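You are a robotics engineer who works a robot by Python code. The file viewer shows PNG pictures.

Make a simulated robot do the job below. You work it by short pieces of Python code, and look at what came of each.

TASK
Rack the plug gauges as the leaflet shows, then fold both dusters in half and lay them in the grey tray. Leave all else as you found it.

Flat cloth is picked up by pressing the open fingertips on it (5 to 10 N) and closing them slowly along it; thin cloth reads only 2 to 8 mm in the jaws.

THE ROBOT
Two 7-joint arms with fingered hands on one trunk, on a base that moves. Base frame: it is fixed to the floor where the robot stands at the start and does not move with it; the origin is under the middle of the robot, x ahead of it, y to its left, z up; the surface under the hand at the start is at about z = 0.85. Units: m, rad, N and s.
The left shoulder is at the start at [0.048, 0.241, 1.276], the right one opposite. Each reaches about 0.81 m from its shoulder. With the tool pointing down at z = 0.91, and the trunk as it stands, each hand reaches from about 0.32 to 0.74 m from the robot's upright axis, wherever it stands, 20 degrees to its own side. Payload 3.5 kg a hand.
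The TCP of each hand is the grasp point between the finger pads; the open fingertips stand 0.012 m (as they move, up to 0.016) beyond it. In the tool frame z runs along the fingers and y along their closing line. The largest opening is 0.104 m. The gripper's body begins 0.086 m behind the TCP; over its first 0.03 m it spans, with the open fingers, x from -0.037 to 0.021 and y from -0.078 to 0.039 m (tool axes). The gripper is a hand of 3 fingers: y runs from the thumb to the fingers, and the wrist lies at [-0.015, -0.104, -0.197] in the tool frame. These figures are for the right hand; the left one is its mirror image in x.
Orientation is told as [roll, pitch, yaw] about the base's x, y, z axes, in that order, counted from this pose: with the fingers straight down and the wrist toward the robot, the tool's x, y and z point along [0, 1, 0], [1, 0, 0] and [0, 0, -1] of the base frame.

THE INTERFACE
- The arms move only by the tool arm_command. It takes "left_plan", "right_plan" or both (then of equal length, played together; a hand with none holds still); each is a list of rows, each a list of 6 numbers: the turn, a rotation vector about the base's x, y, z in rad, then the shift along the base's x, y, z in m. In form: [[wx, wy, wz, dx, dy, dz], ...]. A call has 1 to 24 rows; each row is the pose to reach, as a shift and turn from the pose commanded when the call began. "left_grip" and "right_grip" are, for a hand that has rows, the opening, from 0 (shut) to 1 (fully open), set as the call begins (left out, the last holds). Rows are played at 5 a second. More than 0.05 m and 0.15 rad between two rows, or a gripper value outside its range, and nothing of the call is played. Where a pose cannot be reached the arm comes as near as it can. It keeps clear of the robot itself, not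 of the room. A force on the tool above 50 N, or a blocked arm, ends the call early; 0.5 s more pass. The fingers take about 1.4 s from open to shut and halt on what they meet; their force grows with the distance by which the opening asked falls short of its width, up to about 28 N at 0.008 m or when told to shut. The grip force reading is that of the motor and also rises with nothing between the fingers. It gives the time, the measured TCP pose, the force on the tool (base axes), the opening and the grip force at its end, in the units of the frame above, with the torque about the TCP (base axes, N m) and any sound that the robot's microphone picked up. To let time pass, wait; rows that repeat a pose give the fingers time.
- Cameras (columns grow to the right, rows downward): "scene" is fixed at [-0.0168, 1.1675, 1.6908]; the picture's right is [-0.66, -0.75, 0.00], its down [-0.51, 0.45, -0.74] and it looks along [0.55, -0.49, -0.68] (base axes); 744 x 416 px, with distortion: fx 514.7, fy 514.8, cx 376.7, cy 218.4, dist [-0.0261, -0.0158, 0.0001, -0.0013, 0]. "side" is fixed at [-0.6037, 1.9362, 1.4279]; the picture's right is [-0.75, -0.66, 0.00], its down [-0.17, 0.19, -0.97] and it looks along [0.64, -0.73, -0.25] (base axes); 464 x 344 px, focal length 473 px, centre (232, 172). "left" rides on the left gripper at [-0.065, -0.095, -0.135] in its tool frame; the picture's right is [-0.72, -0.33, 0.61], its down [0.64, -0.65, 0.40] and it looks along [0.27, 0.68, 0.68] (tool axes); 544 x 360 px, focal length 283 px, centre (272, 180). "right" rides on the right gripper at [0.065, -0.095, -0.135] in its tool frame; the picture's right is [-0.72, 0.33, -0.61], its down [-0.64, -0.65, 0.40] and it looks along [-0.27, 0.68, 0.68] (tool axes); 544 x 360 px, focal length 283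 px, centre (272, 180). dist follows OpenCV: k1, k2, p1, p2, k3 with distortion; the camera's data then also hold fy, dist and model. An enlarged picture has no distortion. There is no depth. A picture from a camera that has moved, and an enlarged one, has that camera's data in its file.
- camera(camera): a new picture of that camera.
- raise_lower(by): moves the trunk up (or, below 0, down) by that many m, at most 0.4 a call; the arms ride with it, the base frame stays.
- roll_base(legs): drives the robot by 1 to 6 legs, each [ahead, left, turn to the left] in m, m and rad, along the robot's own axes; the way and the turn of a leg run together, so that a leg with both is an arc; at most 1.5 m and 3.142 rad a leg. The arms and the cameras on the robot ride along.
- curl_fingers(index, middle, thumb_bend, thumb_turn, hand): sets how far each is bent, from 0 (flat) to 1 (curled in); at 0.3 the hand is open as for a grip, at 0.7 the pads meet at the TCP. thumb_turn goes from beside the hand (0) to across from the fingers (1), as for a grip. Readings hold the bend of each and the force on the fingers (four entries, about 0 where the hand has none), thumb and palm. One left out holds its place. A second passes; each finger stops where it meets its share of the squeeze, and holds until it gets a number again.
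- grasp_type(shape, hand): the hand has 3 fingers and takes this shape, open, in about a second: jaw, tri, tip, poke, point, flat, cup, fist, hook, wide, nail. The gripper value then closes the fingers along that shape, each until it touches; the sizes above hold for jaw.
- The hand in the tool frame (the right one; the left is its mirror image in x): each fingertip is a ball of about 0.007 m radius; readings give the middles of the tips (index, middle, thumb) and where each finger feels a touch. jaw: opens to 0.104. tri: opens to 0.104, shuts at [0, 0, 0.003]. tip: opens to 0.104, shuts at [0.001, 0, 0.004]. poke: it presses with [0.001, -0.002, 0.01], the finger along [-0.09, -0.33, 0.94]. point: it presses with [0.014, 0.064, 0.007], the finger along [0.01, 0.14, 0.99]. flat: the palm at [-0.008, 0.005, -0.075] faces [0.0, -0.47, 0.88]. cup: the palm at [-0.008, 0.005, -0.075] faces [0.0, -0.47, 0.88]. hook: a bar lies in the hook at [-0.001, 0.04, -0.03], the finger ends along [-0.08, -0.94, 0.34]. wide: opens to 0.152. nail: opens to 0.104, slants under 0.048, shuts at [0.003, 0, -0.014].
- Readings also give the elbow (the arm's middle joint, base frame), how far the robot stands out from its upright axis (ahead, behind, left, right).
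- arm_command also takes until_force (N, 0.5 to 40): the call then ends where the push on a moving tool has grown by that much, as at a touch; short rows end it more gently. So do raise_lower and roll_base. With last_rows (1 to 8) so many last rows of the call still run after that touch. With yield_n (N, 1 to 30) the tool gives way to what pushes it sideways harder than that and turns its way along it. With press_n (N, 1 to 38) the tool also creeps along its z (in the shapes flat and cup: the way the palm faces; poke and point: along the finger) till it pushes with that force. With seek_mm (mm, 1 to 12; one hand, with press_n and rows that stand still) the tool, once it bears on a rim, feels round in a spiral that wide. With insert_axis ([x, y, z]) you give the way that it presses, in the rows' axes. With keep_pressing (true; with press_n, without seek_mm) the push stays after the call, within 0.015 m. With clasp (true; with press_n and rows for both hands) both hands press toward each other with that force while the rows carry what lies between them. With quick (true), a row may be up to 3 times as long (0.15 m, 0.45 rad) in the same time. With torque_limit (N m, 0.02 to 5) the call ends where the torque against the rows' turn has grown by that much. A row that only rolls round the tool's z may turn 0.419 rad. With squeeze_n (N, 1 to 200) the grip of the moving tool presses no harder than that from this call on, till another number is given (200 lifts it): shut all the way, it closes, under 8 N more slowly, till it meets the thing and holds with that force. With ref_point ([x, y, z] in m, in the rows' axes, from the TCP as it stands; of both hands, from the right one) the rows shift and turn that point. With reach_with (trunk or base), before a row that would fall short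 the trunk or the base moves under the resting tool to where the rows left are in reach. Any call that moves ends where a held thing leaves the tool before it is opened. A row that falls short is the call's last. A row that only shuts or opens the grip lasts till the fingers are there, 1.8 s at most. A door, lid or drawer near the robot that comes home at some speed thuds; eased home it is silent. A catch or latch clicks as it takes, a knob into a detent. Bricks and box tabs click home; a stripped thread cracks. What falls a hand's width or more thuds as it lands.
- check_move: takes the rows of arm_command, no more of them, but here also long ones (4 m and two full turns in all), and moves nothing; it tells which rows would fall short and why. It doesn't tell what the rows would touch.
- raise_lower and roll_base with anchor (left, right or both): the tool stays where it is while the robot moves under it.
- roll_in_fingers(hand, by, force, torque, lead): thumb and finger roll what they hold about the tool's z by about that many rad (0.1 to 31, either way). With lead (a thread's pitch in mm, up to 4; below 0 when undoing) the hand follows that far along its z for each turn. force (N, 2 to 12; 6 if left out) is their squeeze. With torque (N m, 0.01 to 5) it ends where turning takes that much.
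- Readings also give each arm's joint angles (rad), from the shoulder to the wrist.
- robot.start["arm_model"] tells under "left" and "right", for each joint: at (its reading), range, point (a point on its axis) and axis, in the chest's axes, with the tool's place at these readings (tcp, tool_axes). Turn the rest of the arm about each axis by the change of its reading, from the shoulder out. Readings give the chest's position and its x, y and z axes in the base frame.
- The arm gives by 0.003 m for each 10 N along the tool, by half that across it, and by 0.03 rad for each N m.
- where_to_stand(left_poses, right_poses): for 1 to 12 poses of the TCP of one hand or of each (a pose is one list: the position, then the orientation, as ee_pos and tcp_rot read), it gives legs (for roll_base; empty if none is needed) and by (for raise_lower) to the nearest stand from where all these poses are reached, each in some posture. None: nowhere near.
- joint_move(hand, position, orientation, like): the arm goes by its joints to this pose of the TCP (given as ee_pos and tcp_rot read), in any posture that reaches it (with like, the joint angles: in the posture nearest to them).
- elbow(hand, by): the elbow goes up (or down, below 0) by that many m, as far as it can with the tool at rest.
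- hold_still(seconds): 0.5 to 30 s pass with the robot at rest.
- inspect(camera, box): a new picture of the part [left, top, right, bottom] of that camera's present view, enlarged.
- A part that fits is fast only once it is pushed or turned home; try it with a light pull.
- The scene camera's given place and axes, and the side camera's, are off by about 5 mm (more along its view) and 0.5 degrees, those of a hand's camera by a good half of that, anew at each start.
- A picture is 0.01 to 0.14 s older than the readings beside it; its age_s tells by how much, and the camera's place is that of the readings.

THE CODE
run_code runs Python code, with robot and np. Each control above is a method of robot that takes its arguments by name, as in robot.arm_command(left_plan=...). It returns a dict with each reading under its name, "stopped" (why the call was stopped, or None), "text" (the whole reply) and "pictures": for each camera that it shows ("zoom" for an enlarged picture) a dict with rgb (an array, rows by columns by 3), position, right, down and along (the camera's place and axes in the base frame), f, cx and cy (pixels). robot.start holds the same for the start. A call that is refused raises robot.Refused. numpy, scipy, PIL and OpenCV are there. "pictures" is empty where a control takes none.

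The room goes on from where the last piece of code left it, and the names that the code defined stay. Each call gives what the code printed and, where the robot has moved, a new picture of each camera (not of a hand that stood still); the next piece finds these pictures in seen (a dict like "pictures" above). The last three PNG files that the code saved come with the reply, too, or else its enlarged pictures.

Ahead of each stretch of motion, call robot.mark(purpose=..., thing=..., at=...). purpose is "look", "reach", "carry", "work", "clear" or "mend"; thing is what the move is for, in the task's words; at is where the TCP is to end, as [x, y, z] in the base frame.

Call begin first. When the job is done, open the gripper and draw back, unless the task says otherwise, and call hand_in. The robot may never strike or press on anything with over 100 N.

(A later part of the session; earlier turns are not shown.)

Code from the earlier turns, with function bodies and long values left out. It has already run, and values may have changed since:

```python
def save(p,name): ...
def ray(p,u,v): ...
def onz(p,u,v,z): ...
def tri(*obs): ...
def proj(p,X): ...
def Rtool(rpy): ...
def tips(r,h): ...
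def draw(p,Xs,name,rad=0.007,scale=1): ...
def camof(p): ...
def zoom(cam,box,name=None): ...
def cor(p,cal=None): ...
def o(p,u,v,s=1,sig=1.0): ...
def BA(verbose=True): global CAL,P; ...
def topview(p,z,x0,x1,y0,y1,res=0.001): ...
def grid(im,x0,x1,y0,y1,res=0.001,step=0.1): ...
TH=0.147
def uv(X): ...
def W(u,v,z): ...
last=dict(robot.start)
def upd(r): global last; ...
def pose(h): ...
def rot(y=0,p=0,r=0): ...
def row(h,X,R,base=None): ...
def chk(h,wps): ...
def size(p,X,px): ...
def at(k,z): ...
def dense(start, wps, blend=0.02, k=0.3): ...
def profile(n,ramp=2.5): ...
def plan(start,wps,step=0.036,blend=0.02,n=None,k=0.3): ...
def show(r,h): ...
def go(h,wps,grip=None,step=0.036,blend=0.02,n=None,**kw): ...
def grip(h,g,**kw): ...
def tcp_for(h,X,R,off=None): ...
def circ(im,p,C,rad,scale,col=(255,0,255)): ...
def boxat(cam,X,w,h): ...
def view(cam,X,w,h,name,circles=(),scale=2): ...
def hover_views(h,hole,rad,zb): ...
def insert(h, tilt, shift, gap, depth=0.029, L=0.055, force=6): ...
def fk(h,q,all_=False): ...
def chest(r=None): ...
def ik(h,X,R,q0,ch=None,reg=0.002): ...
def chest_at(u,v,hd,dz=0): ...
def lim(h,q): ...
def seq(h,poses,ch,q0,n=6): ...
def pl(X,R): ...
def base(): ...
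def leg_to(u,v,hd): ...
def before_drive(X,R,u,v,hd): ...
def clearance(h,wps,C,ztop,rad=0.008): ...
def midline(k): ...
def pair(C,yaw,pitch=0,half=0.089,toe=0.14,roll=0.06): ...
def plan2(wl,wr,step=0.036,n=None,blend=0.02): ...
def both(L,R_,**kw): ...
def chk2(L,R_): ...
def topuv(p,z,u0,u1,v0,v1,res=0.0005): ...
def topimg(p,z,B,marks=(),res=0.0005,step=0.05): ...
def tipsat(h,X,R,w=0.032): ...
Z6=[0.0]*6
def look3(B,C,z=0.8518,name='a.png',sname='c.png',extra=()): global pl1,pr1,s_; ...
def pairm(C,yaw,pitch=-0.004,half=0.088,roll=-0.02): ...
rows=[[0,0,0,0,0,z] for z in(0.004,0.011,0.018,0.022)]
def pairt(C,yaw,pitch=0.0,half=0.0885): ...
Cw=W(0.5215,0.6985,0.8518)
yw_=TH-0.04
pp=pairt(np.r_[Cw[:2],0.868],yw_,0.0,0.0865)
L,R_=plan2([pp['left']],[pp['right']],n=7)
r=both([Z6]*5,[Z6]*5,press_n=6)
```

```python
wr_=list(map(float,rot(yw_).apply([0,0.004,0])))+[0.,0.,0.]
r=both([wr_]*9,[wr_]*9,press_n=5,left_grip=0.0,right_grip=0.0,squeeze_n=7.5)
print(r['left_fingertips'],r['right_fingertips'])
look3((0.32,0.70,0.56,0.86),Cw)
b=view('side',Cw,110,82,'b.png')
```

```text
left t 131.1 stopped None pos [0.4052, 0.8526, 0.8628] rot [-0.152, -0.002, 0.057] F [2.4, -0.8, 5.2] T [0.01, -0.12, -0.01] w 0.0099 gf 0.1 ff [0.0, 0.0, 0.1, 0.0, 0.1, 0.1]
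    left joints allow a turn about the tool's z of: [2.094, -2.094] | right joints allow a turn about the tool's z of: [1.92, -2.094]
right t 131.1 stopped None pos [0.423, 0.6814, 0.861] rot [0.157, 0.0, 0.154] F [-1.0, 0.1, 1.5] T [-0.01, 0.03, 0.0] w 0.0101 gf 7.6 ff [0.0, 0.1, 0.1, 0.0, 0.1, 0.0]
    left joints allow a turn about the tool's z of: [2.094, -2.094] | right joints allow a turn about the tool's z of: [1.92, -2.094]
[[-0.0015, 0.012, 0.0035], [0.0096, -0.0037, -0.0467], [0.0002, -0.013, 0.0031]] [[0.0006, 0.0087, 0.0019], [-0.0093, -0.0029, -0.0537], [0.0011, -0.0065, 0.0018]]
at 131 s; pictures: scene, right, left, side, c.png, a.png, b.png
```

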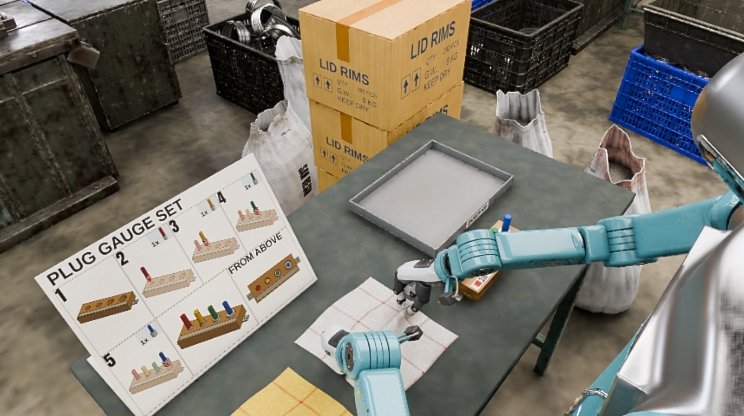

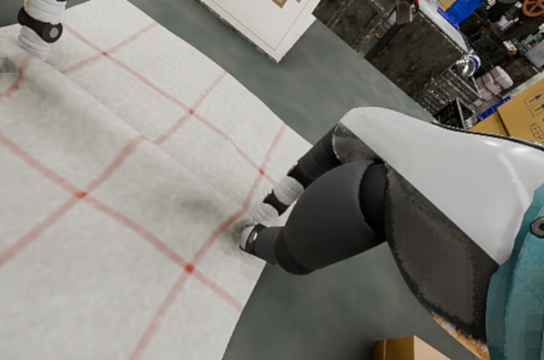

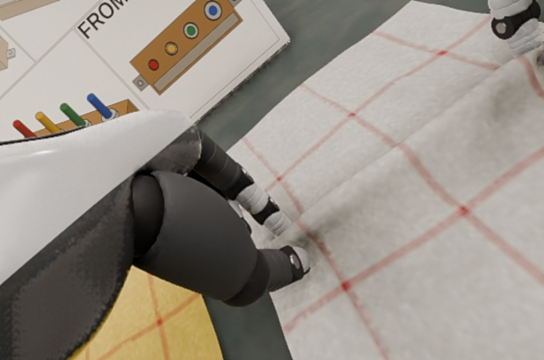

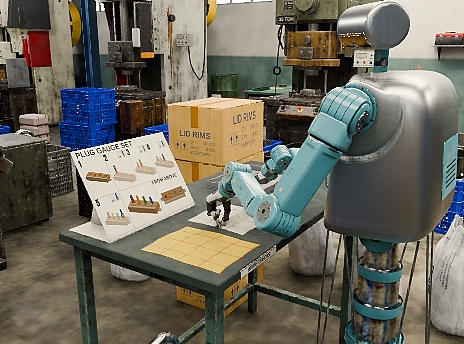

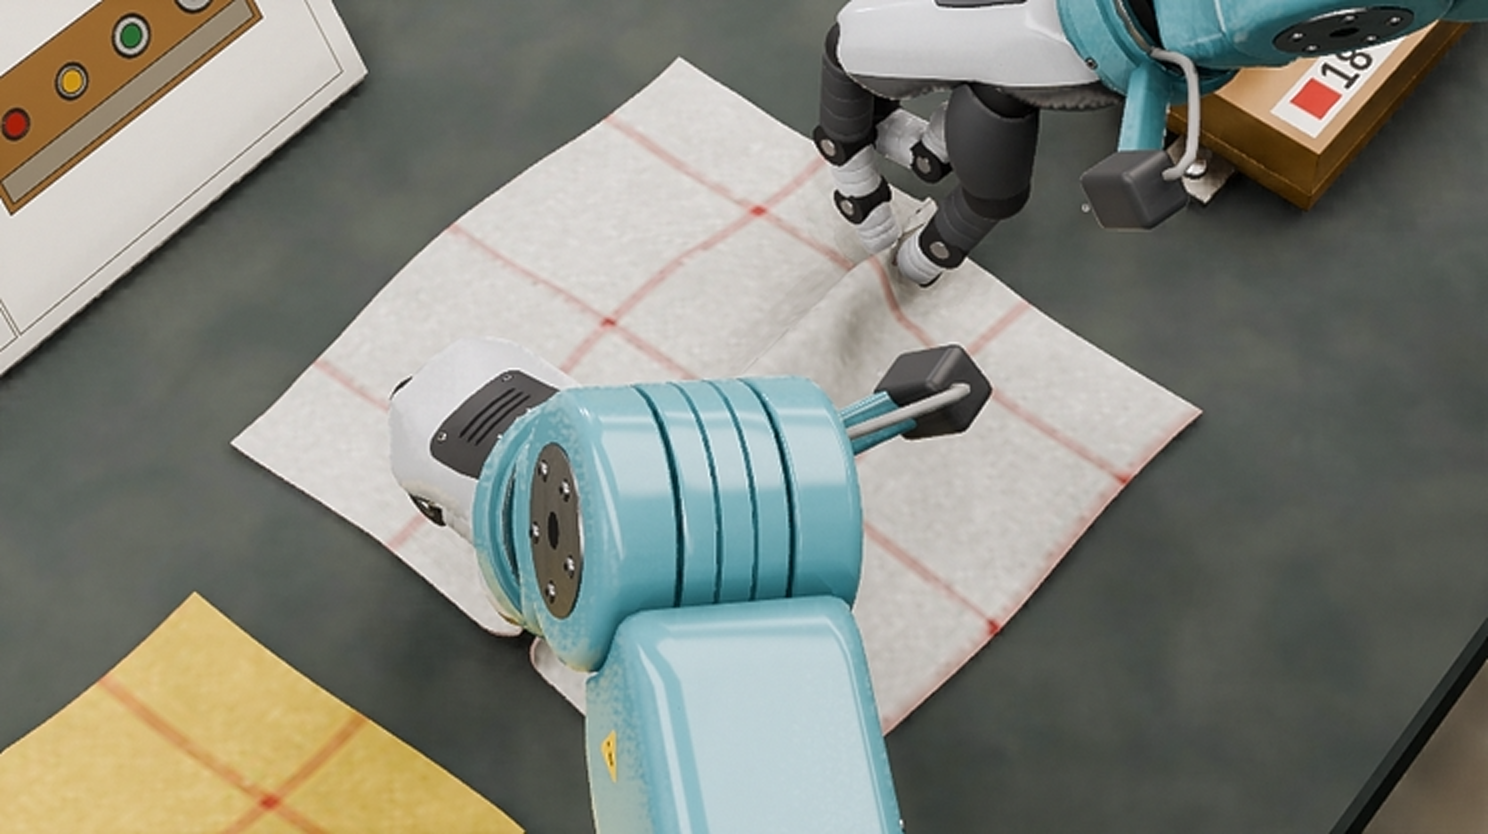

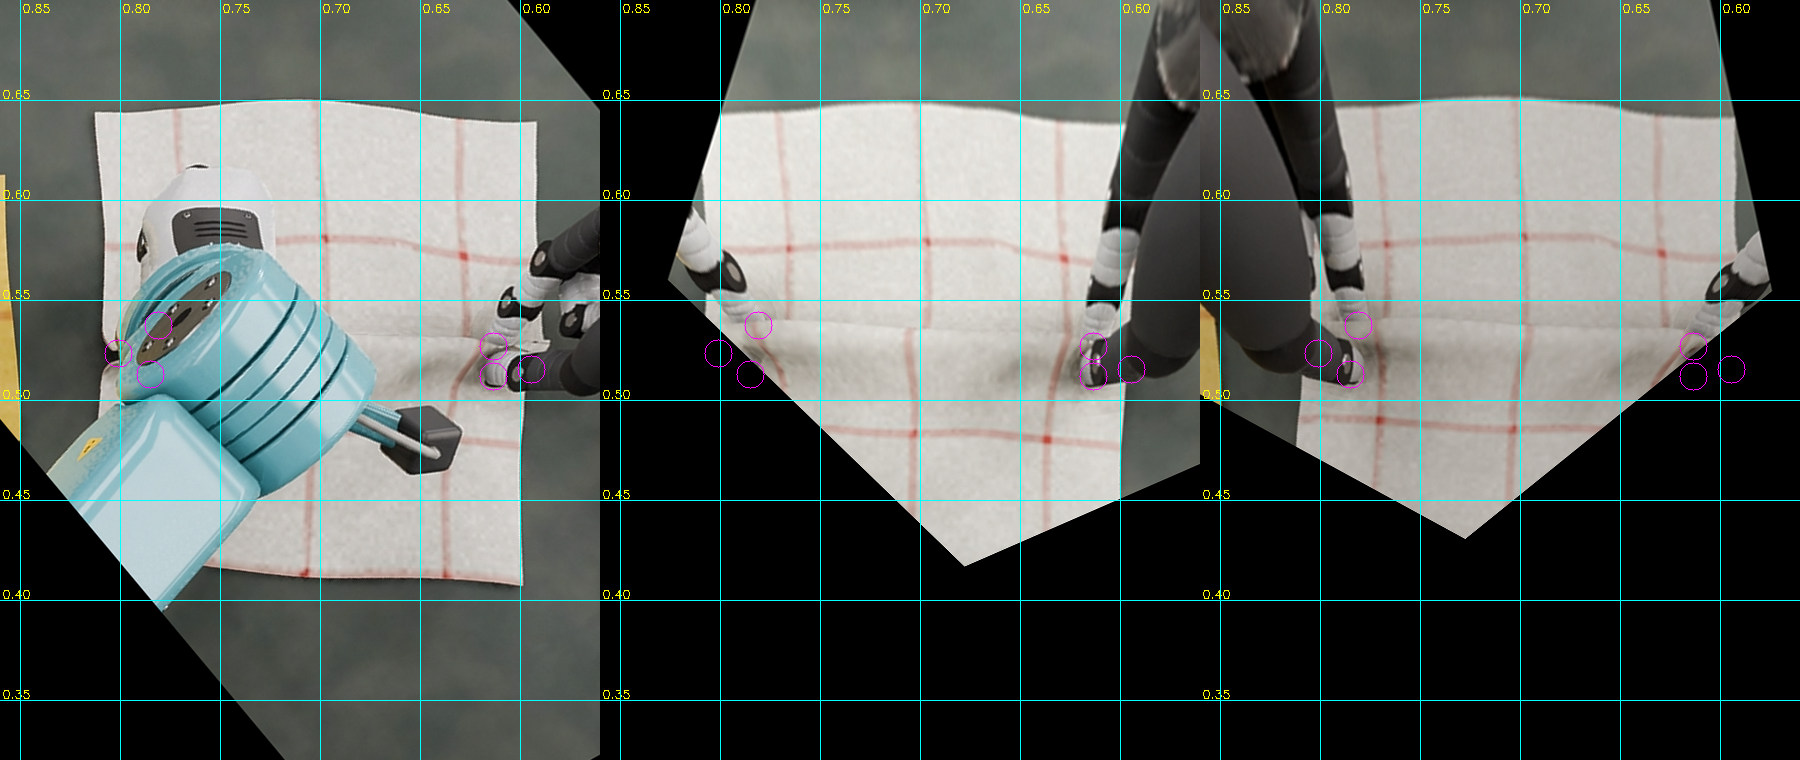

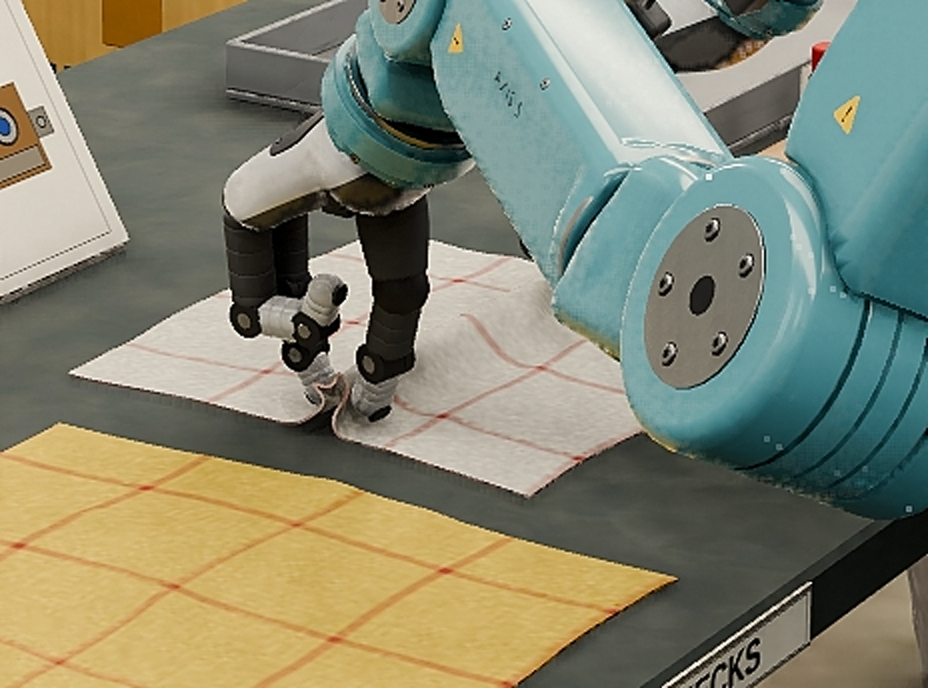

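```python
r=both([Z6]*4,[Z6]*4,press_n=4,squeeze_n=10)
print(r['left_fingertips'],r['right_fingertips'])
if min(r['left_gripper_force'],r['right_gripper_force'])>7:
    rows=[[0,0,0,0,0,z] for z in(0.004,0.012,0.022,0.032,0.04)]
    robot.mark(purpose='work',thing='white duster',at=list(map(float,pose('right')[0]+[0,0,0.04])))
    r=both(rows,rows);print(r['left_fingertips'],r['right_fingertips'])
look3((0.32,0.70,0.56,0.86),Cw)
b=view('side',Cw,110,82,'b.png')
```

```text
left t 132.5 stopped None pos [0.4018, 0.8523, 0.8623] rot [-0.149, 0.002, 0.057] F [-1.2, 0.8, 4.1] T [0.0, 0.03, 0.02] w 0.0076 gf 9.8 ff [0.0, 0.0, 0.0, 0.0, 0.0, 0.0]
    left joints allow a turn about the tool's z of: [2.094, -2.269] | right joints allow a turn about the tool's z of: [1.92, -2.094]
right t 132.5 stopped None pos [0.4226, 0.6814, 0.8611] rot [0.156, -0.001, 0.152] F [-1.1, -0.2, 3.8] T [0.02, 0.05, 0.0] w 0.0078 gf 10.0 ff [0.1, 0.0, 0.0, 0.1, 0.0, 0.0]
    left joints allow a turn about the tool's z of: [2.094, -2.269] | right joints allow a turn about the tool's z of: [1.92, -2.094]
[[-0.0011, 0.0057, 0.0022], [0.0083, -0.0031, -0.0564], [-0.0009, -0.0102, 0.0024]] [[0.0006, 0.0087, 0.0019], [-0.008, -0.0022, -0.0596], [0.0009, -0.0065, 0.002]]
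left t 134.0 stopped None pos [0.4024, 0.8533, 0.8991] rot [-0.149, 0.002, 0.057] F [-0.2, -0.7, -0.2] T [0.0, -0.03, 0.0] w 0.0076 gf 10.1 ff [0.0, 0.0, 0.0, 0.1, 0.0, 0.0]
    left joints allow a turn about the tool's z of: [2.269, -1.571] | right joints allow a turn about the tool's z of: [1.396, -2.269]
right t 134.0 stopped None pos [0.4238, 0.6816, 0.9] rot [0.154, -0.001, 0.152] F [-0.3, 1.7, 0.4] T [0.01, 0.02, 0.01] w 0.0077 gf 10.7 ff [0.1, 0.1, 0.0, 0.0, 0.0, 0.0]
    left joints allow a turn about the tool's z of: [2.269, -1.571] | right joints allow a turn about the tool's z of: [1.396, -2.269]
[[-0.0011, 0.0057, 0.0022], [0.009, -0.0024, -0.0575], [-0.0009, -0.0102, 0.0024]] [[0.0006, 0.0087, 0.0019], [-0.008, -0.0022, -0.0596], [0.0009, -0.0065, 0.002]]
at 134 s; pictures: scene, right, left, side, c.png, a.png, b.png
```

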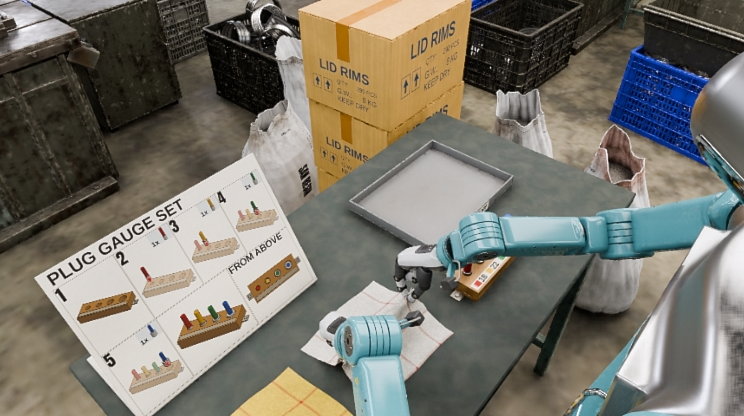

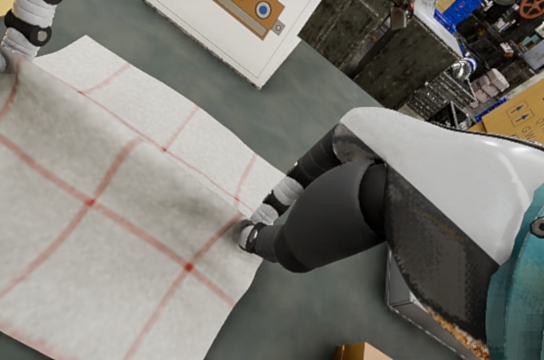

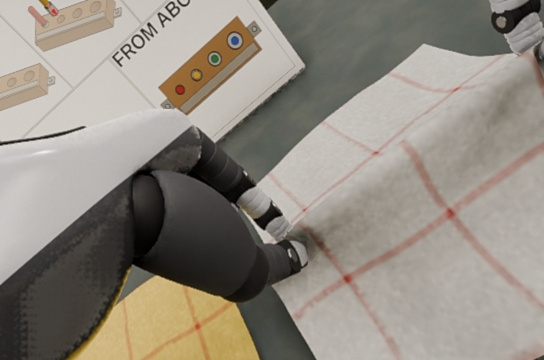

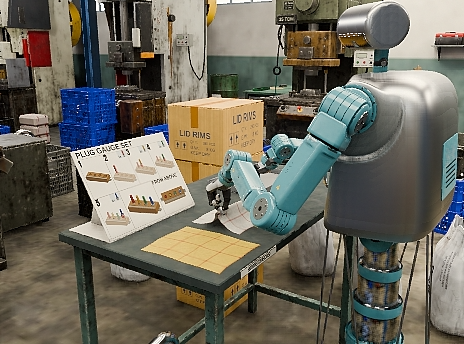

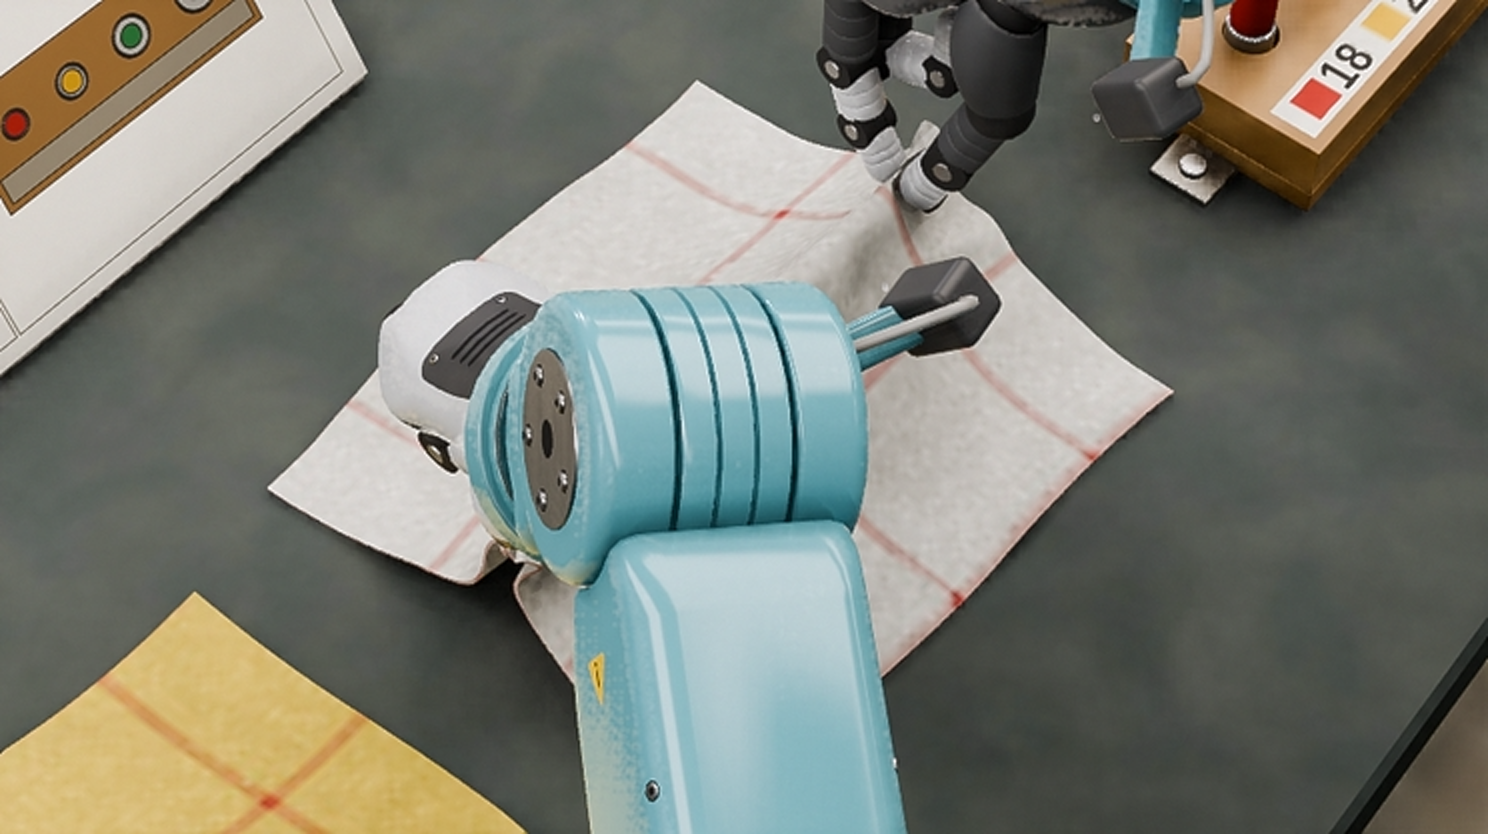

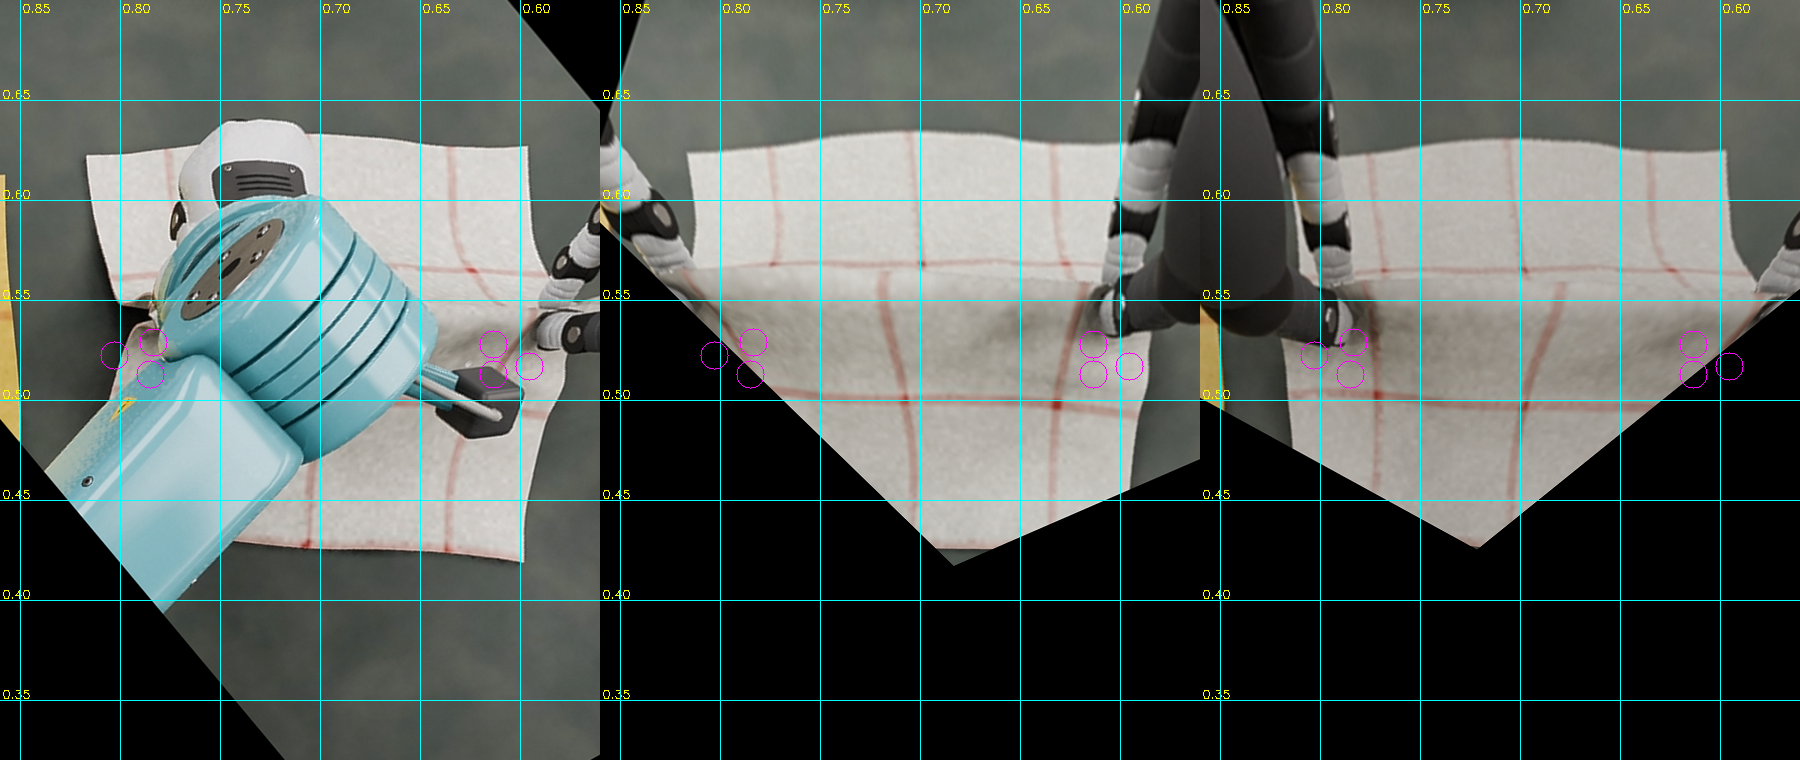

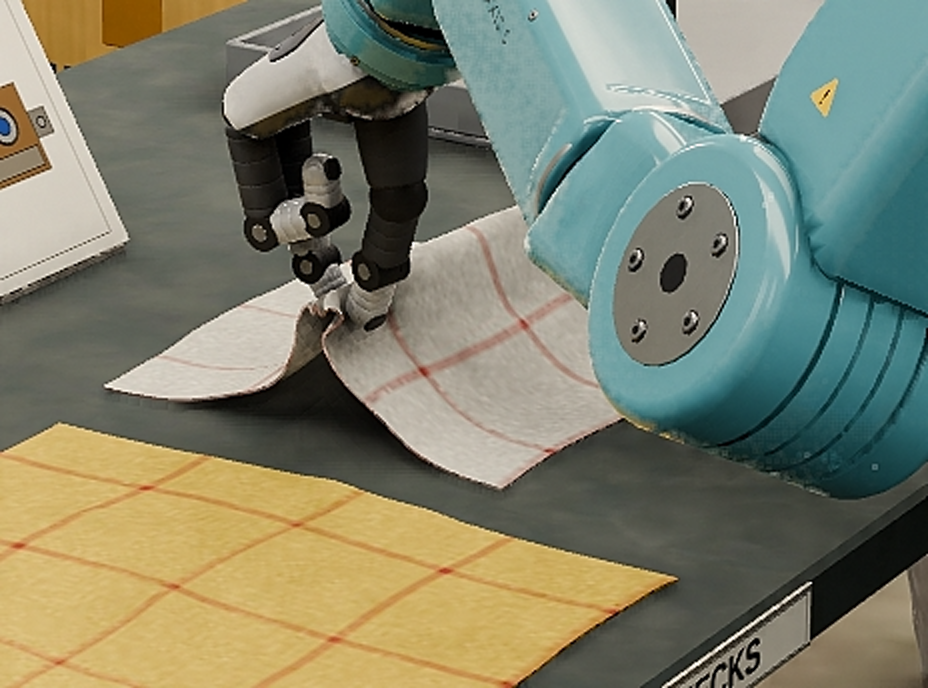

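```python
pp=pairt(W(0.57,0.692,1.05),TH-0.03,-0.3,0.087)
XL,RL=pose('left');XR,RR=pose('right')
wl=[(XL+[0,0,0.09],RL,0.04),pp['left']];wr=[(XR+[0,0,0.09],RR,0.04),pp['right']]
L,R_=plan2(wl,wr,step=0.024);print(chk2(L,R_))
robot.mark(purpose='work',thing='white duster',at=list(map(float,pp['right'][0])))
r=both(L,R_)
Cc=W(0.57,0.692,0.99)
b=view('side',Cc,130,97,'b.png');a=view('scene',Cc,280,157,'a.png')
```

```text
every row is in reach
left t 136.6 stopped None pos [0.4527, 0.8546, 1.0504] rot [-0.132, -0.295, 0.063] F [-0.6, 0.1, 0.1] T [0.01, -0.02, 0.02] w 0.0076 gf 10.1 ff [0.0, 0.1, 0.0, 0.1, 0.1, 0.0]
    left joints allow a turn about the tool's z of: [3.665, -1.396] | right joints allow a turn about the tool's z of: [1.222, -3.665]
right t 136.6 stopped None pos [0.4726, 0.6826, 1.0504] rot [0.13, -0.296, 0.168] F [0.3, -0.4, -0.5] T [-0.01, 0.04, -0.01] w 0.0077 gf 9.8 ff [0.0, 0.0, 0.1, 0.1, 0.0, 0.1]
    left joints allow a turn about the tool's z of: [3.665, -1.396] | right joints allow a turn about the tool's z of: [1.222, -3.665]
at 137 s; pictures: scene, right, left, side, b.png, a.png
```

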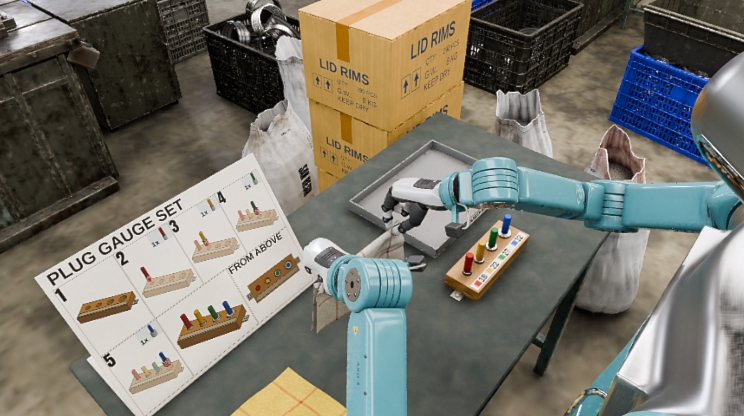

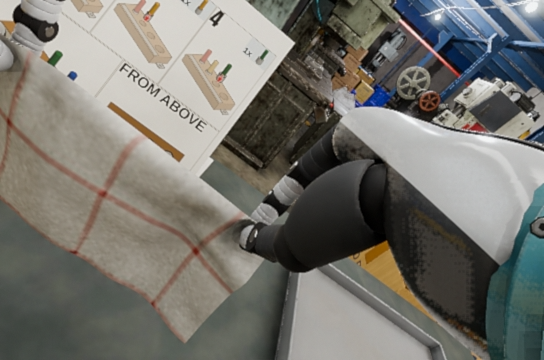

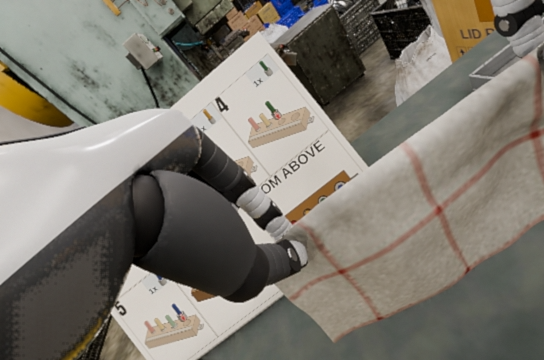

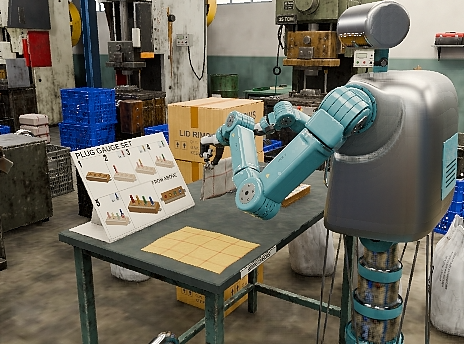

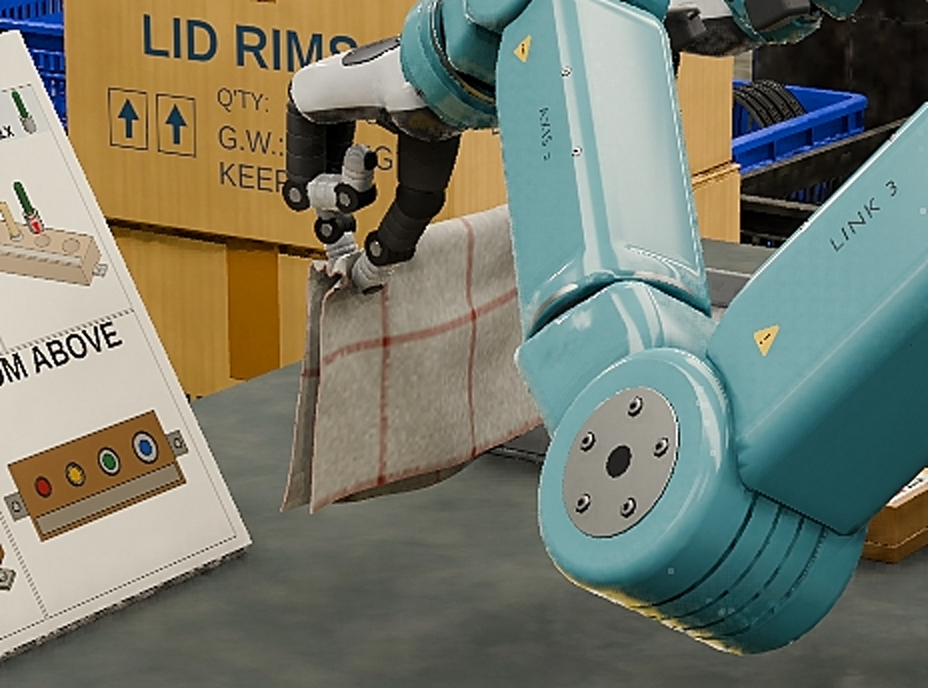

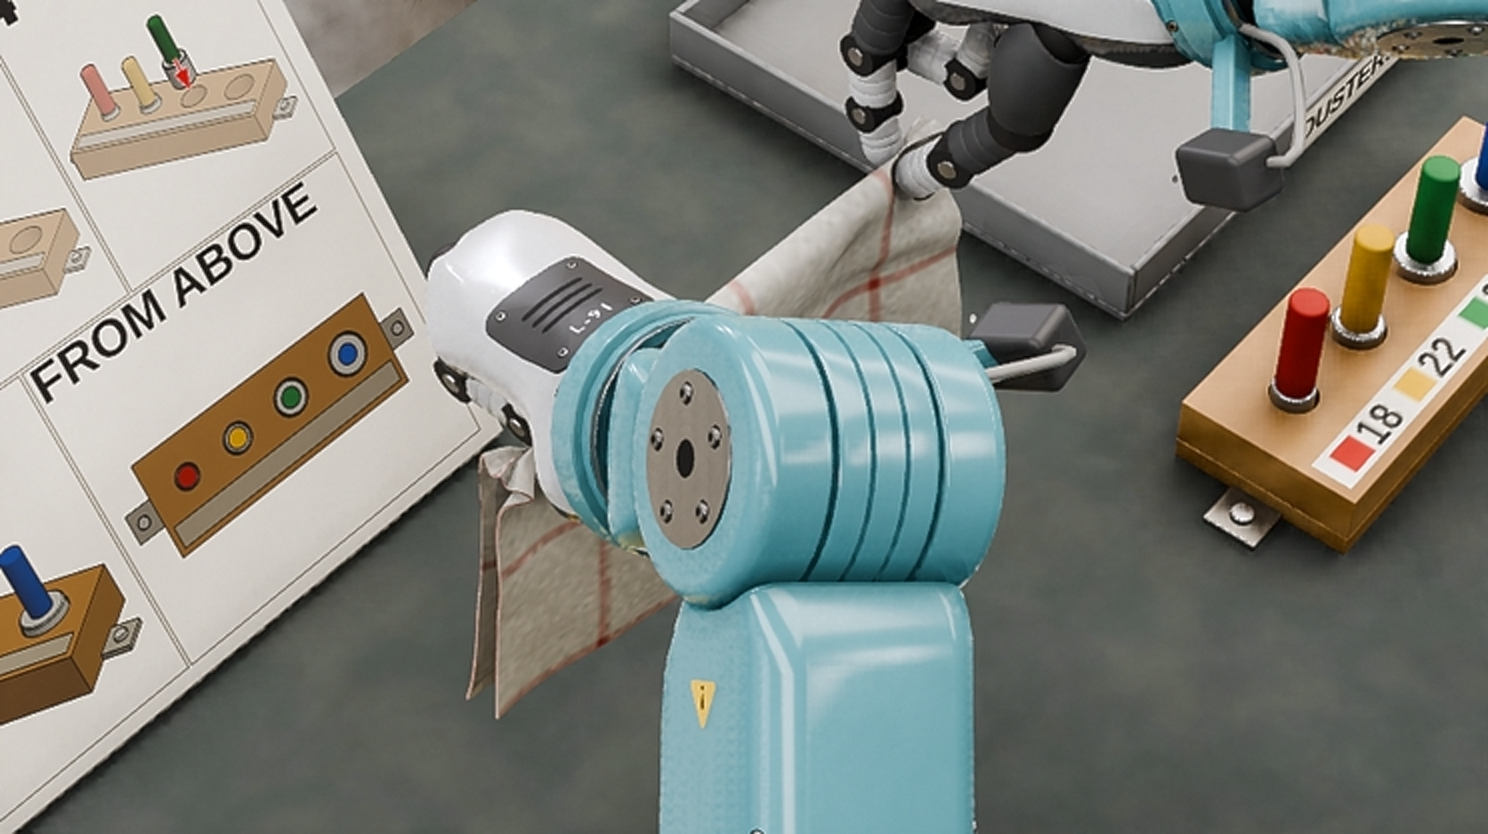

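```python
for c_ in seen: seen[c_]['cam']=c_
cf,e1=tri((cor(b),280/2,512/2),(cor(a),468/2,698/2));cn,e2=tri((cor(b),311/2,514/2),(cor(a),497/2,718/2));print(uv(cf),e1,uv(cn),e2,uv(pose('left')[0]),uv(pose('right')[0]))
for n,(ul,vl),(ur,vr) in [('mid',(468,270),(76,252)),('L red',(381,317),None) if False else ('mid',(468,270),(76,252))]:
    print(n,[uv(x) if i==0 else x for i,x in enumerate(tri((cor(seen['left']),ul,vl),(cor(seen['right']),ur,vr)))])
stT=(0.085,0.31,0.0)
robot.mark(purpose='carry',thing='white duster',at=list(map(float,W(0.68,0.2,0.868))))
r=upd(robot.roll_base(legs=[leg_to(*stT)]));show(r,'left');show(r,'right');print(uv(base()[0]),base()[1]-TH,uv(pose('right')[0]),uv(pose('left')[0]))
Cc=W(0.64,0.31,0.97)
b=view('side',Cc,130,97,'b.png');a=view('scene',Cc,240,135,'a.png')
```

```text
[0.5947 0.8097 0.933 ] [0.0016099191188710781, 0.0016099191188712208] [0.5788 0.8094 0.9352] [6.884984442148646e-05, 6.884984442124631e-05] [0.573  0.7791 1.0504] [0.5675 0.606  1.0504]
mid [array([0.5619, 0.6972, 0.9405]), [0.00016466017302247012, 0.00016466017302233467]]
mid [array([0.5619, 0.6972, 0.9405]), [0.00016466017302247012, 0.00016466017302233467]]
left t 140.3 stopped None pos [0.5681, 0.4998, 1.0497] rot [-0.138, -0.3, 0.091] F [0.1, -0.9, 0.2] T [0.0, 0.01, -0.03] w 0.0076 gf 9.9 ff [0.1, 0.1, 0.0, 0.0, 0.0, 0.0]
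right t 140.3 stopped None pos [0.5931, 0.3299, 1.0492] rot [0.131, -0.296, 0.199] F [0.2, 0.4, 0.9] T [0.02, 0.01, 0.02] w 0.0077 gf 9.8 ff [0.0, 0.1, 0.0, 0.0, 0.0, 0.0]
[0.0846 0.3073 0.    ] -0.0040000000000000036 [0.635  0.2395 1.0492] [0.6352 0.4112 1.0497]
at 141 s; pictures: scene, right, left, side, b.png, a.png
```

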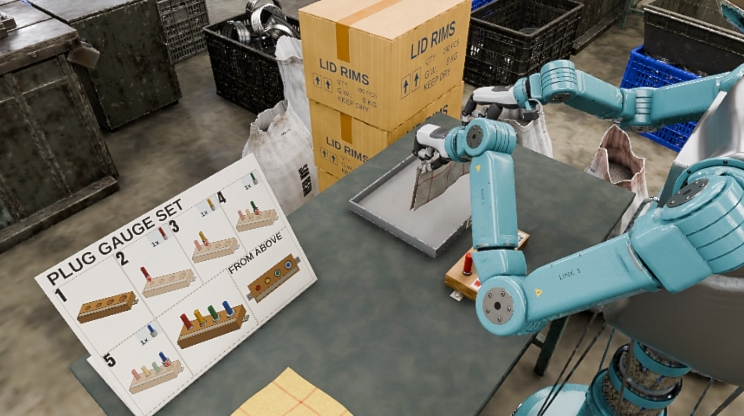

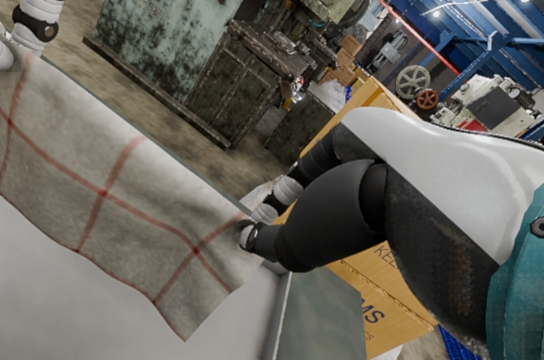

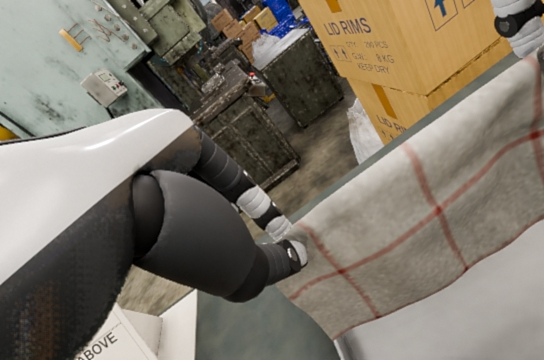

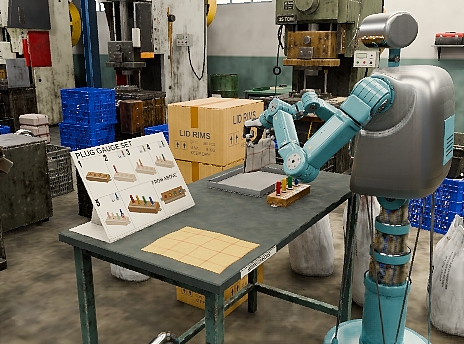

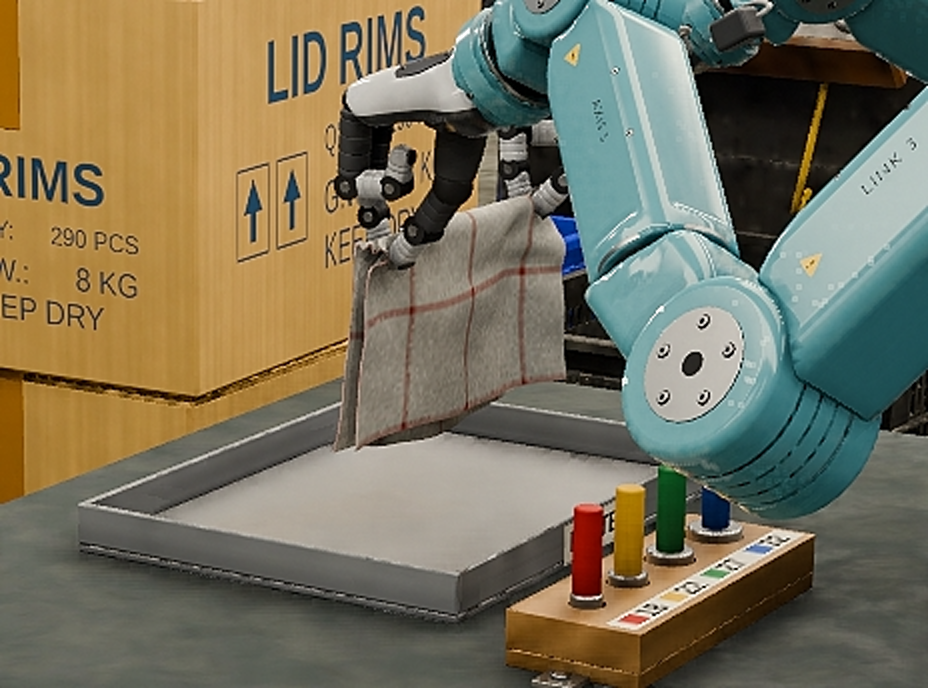

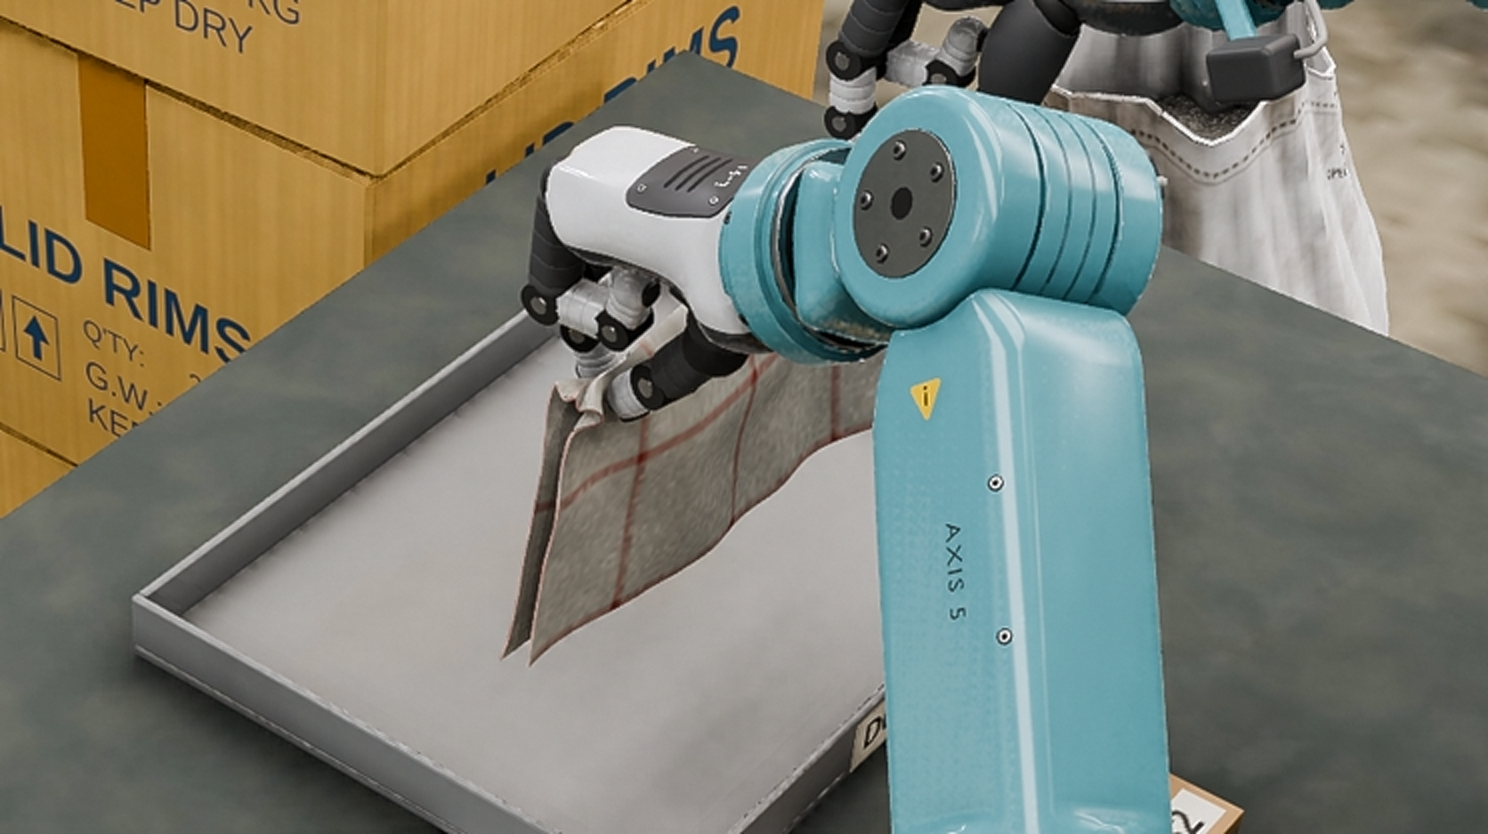

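```python
def pairw(pts_,v,half=0.087):
    wl=[];wr=[]
    for p in pts_:
        q=pairt(W(p[0],v,p[1]),TH,p[2],half);wl.append(q['left']+tuple(p[3:]));wr.append(q['right']+tuple(p[3:]))
    return wl,wr
path=[(0.79,1.015,-0.28,0.03),(0.786,0.984,-0.28,0.012),(0.752,0.962,-0.28,0.02),(0.668,0.873,-0.28)]
wl,wr=pairw(path,0.283)
print(last['left_elbow'],last['right_elbow'])
for h,w_ in(('left',wl),('right',wr)):
    res=seq(h,[w[:2] for w in w_],chest(),last[h+'_joint angles'],4);c,C=chest()
    pts3=c+fk(h,res[-1][1],True)[2]@C.T;print(h,[round(float(x[0]),3) for x in res],'elbow',uv(pts3[3]),'wrist',uv(pts3[5]),uv(pts3[6]))
    print([round(clearance(h,w_,P[k],0.935),3) for k in('h32','h27','h22','h18')])
L,R_=plan2(wl,wr,n=21);print(chk2(L,R_))
```

```text
[0.2197, 0.6631, 1.0481] [0.35, 0.0199, 1.0941]
left [0.0, 0.0, 0.0, 0.0] elbow [0.2841 0.5749 1.0171] wrist [0.5167 0.4196 1.03  ] [0.5601 0.4114 0.9974]
[np.float64(0.046), np.float64(0.056), np.float64(0.057), np.float64(0.072)]
right [0.0, 0.0, 0.0, 0.0] elbow [ 0.2976 -0.0273  1.0441] wrist [0.5166 0.1464 1.03  ] [0.5601 0.1545 0.9973]
[np.float64(0.079), np.float64(0.124), np.float64(0.17), np.float64(0.214)]
every row is in reach
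at 141 s; pictures: scene, side
```

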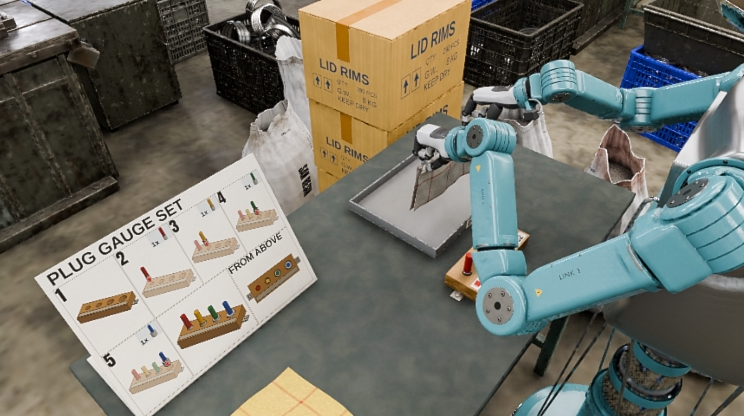

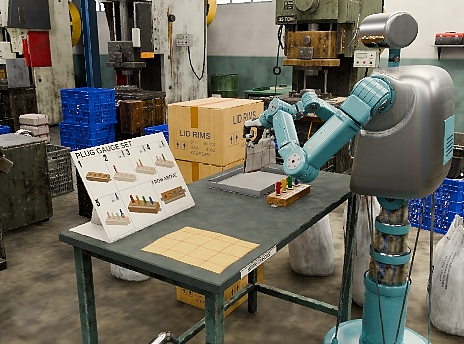

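```python
print(last.keys())
for h in ('left','right'):
    X,R=pose(h); print(h, uv(X), X)
path=[(0.79,1.015,-0.28,0.03),(0.786,0.984,-0.28,0.012),(0.752,0.962,-0.28,0.02),(0.668,0.873,-0.28)]
wl,wr=pairw(path,0.283); L,R_=plan2(wl,wr,n=21)
print(np.round(L,3))
print(chk2(L,R_))
r=robot.camera(camera='scene')
from PIL import Image
Image.fromarray(r['pictures']['scene']['rgb']).resize((1488,832),Image.LANCZOS).save('a.png')
```

```text
dict_keys(['stopped', 'text', 't', 'left_ee_pos', 'left_tcp_rot', 'left_wrist_force', 'left_wrist_torque', 'left_grip_width', 'left_gripper_force', 'left_shape', 'left_bend', 'left_finger forces', 'left_fingertips', 'left_joint angles', 'left_elbow', 'right_ee_pos', 'right_tcp_rot', 'right_wrist_force', 'right_wrist_torque', 'right_grip_width', 'right_gripper_force', 'right_shape', 'right_bend', 'right_finger forces', 'right_fingertips', 'right_joint angles', 'right_elbow', 'trunk travel left (down, up)', 'robot x, y, heading', 'stands out', 'chest position', 'chest axes', 'pictures', 'arm_model', "left joints allow a turn about the tool's z of", 'left_mean force', 'left_touch', 'right_mean force', 'stopped in row 9 (left hand)', 'stopped in row 8 (left hand)', "right joints allow a turn about the tool's z of", 'right_touch', 'stopped in row 5 (right hand)', 'stopped in row 6 (right hand)', 'stopped in row 8 (right hand)', 'stopped in row 9 (right hand)', 'stopped in row 3 (right hand)'])
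left [0.6352 0.4112 1.0497] [0.5681 0.4998 1.0497]
right [0.635  0.2395 1.0492] [0.5931 0.3299 1.0492]
[[ 0.     0.001  0.     0.006 -0.001 -0.001]
 [ 0.     0.002  0.001  0.019 -0.002 -0.004]
 [ 0.     0.005  0.001  0.037 -0.004 -0.008]
 [ 0.     0.007  0.002  0.055 -0.006 -0.012]
 [ 0.     0.009  0.002  0.072 -0.008 -0.016]
 [ 0.     0.012  0.003  0.09  -0.01  -0.02 ]
 [ 0.     0.014  0.003  0.108 -0.012 -0.024]
 [ 0.     0.016  0.004  0.126 -0.014 -0.028]
 [ 0.     0.019  0.004  0.144 -0.016 -0.033]
 [ 0.     0.02   0.005  0.157 -0.018 -0.045]
 [ 0.     0.02   0.005  0.154 -0.019 -0.063]
 [ 0.     0.02   0.005  0.141 -0.021 -0.075]
 [ 0.     0.02   0.005  0.126 -0.023 -0.086]
 [ 0.     0.02   0.005  0.112 -0.025 -0.098]
 [ 0.     0.02   0.005  0.1   -0.027 -0.111]
 [ 0.     0.02   0.005  0.087 -0.029 -0.125]
 [ 0.     0.02   0.005  0.075 -0.031 -0.138]
 [ 0.     0.02   0.005  0.062 -0.032 -0.151]
 [ 0.     0.02   0.005  0.05  -0.034 -0.165]
 [ 0.     0.02   0.005  0.042 -0.036 -0.173]
 [ 0.     0.02   0.005  0.039 -0.036 -0.177]]
every row is in reach
at 141 s; pictures: scene, side, a.png
```

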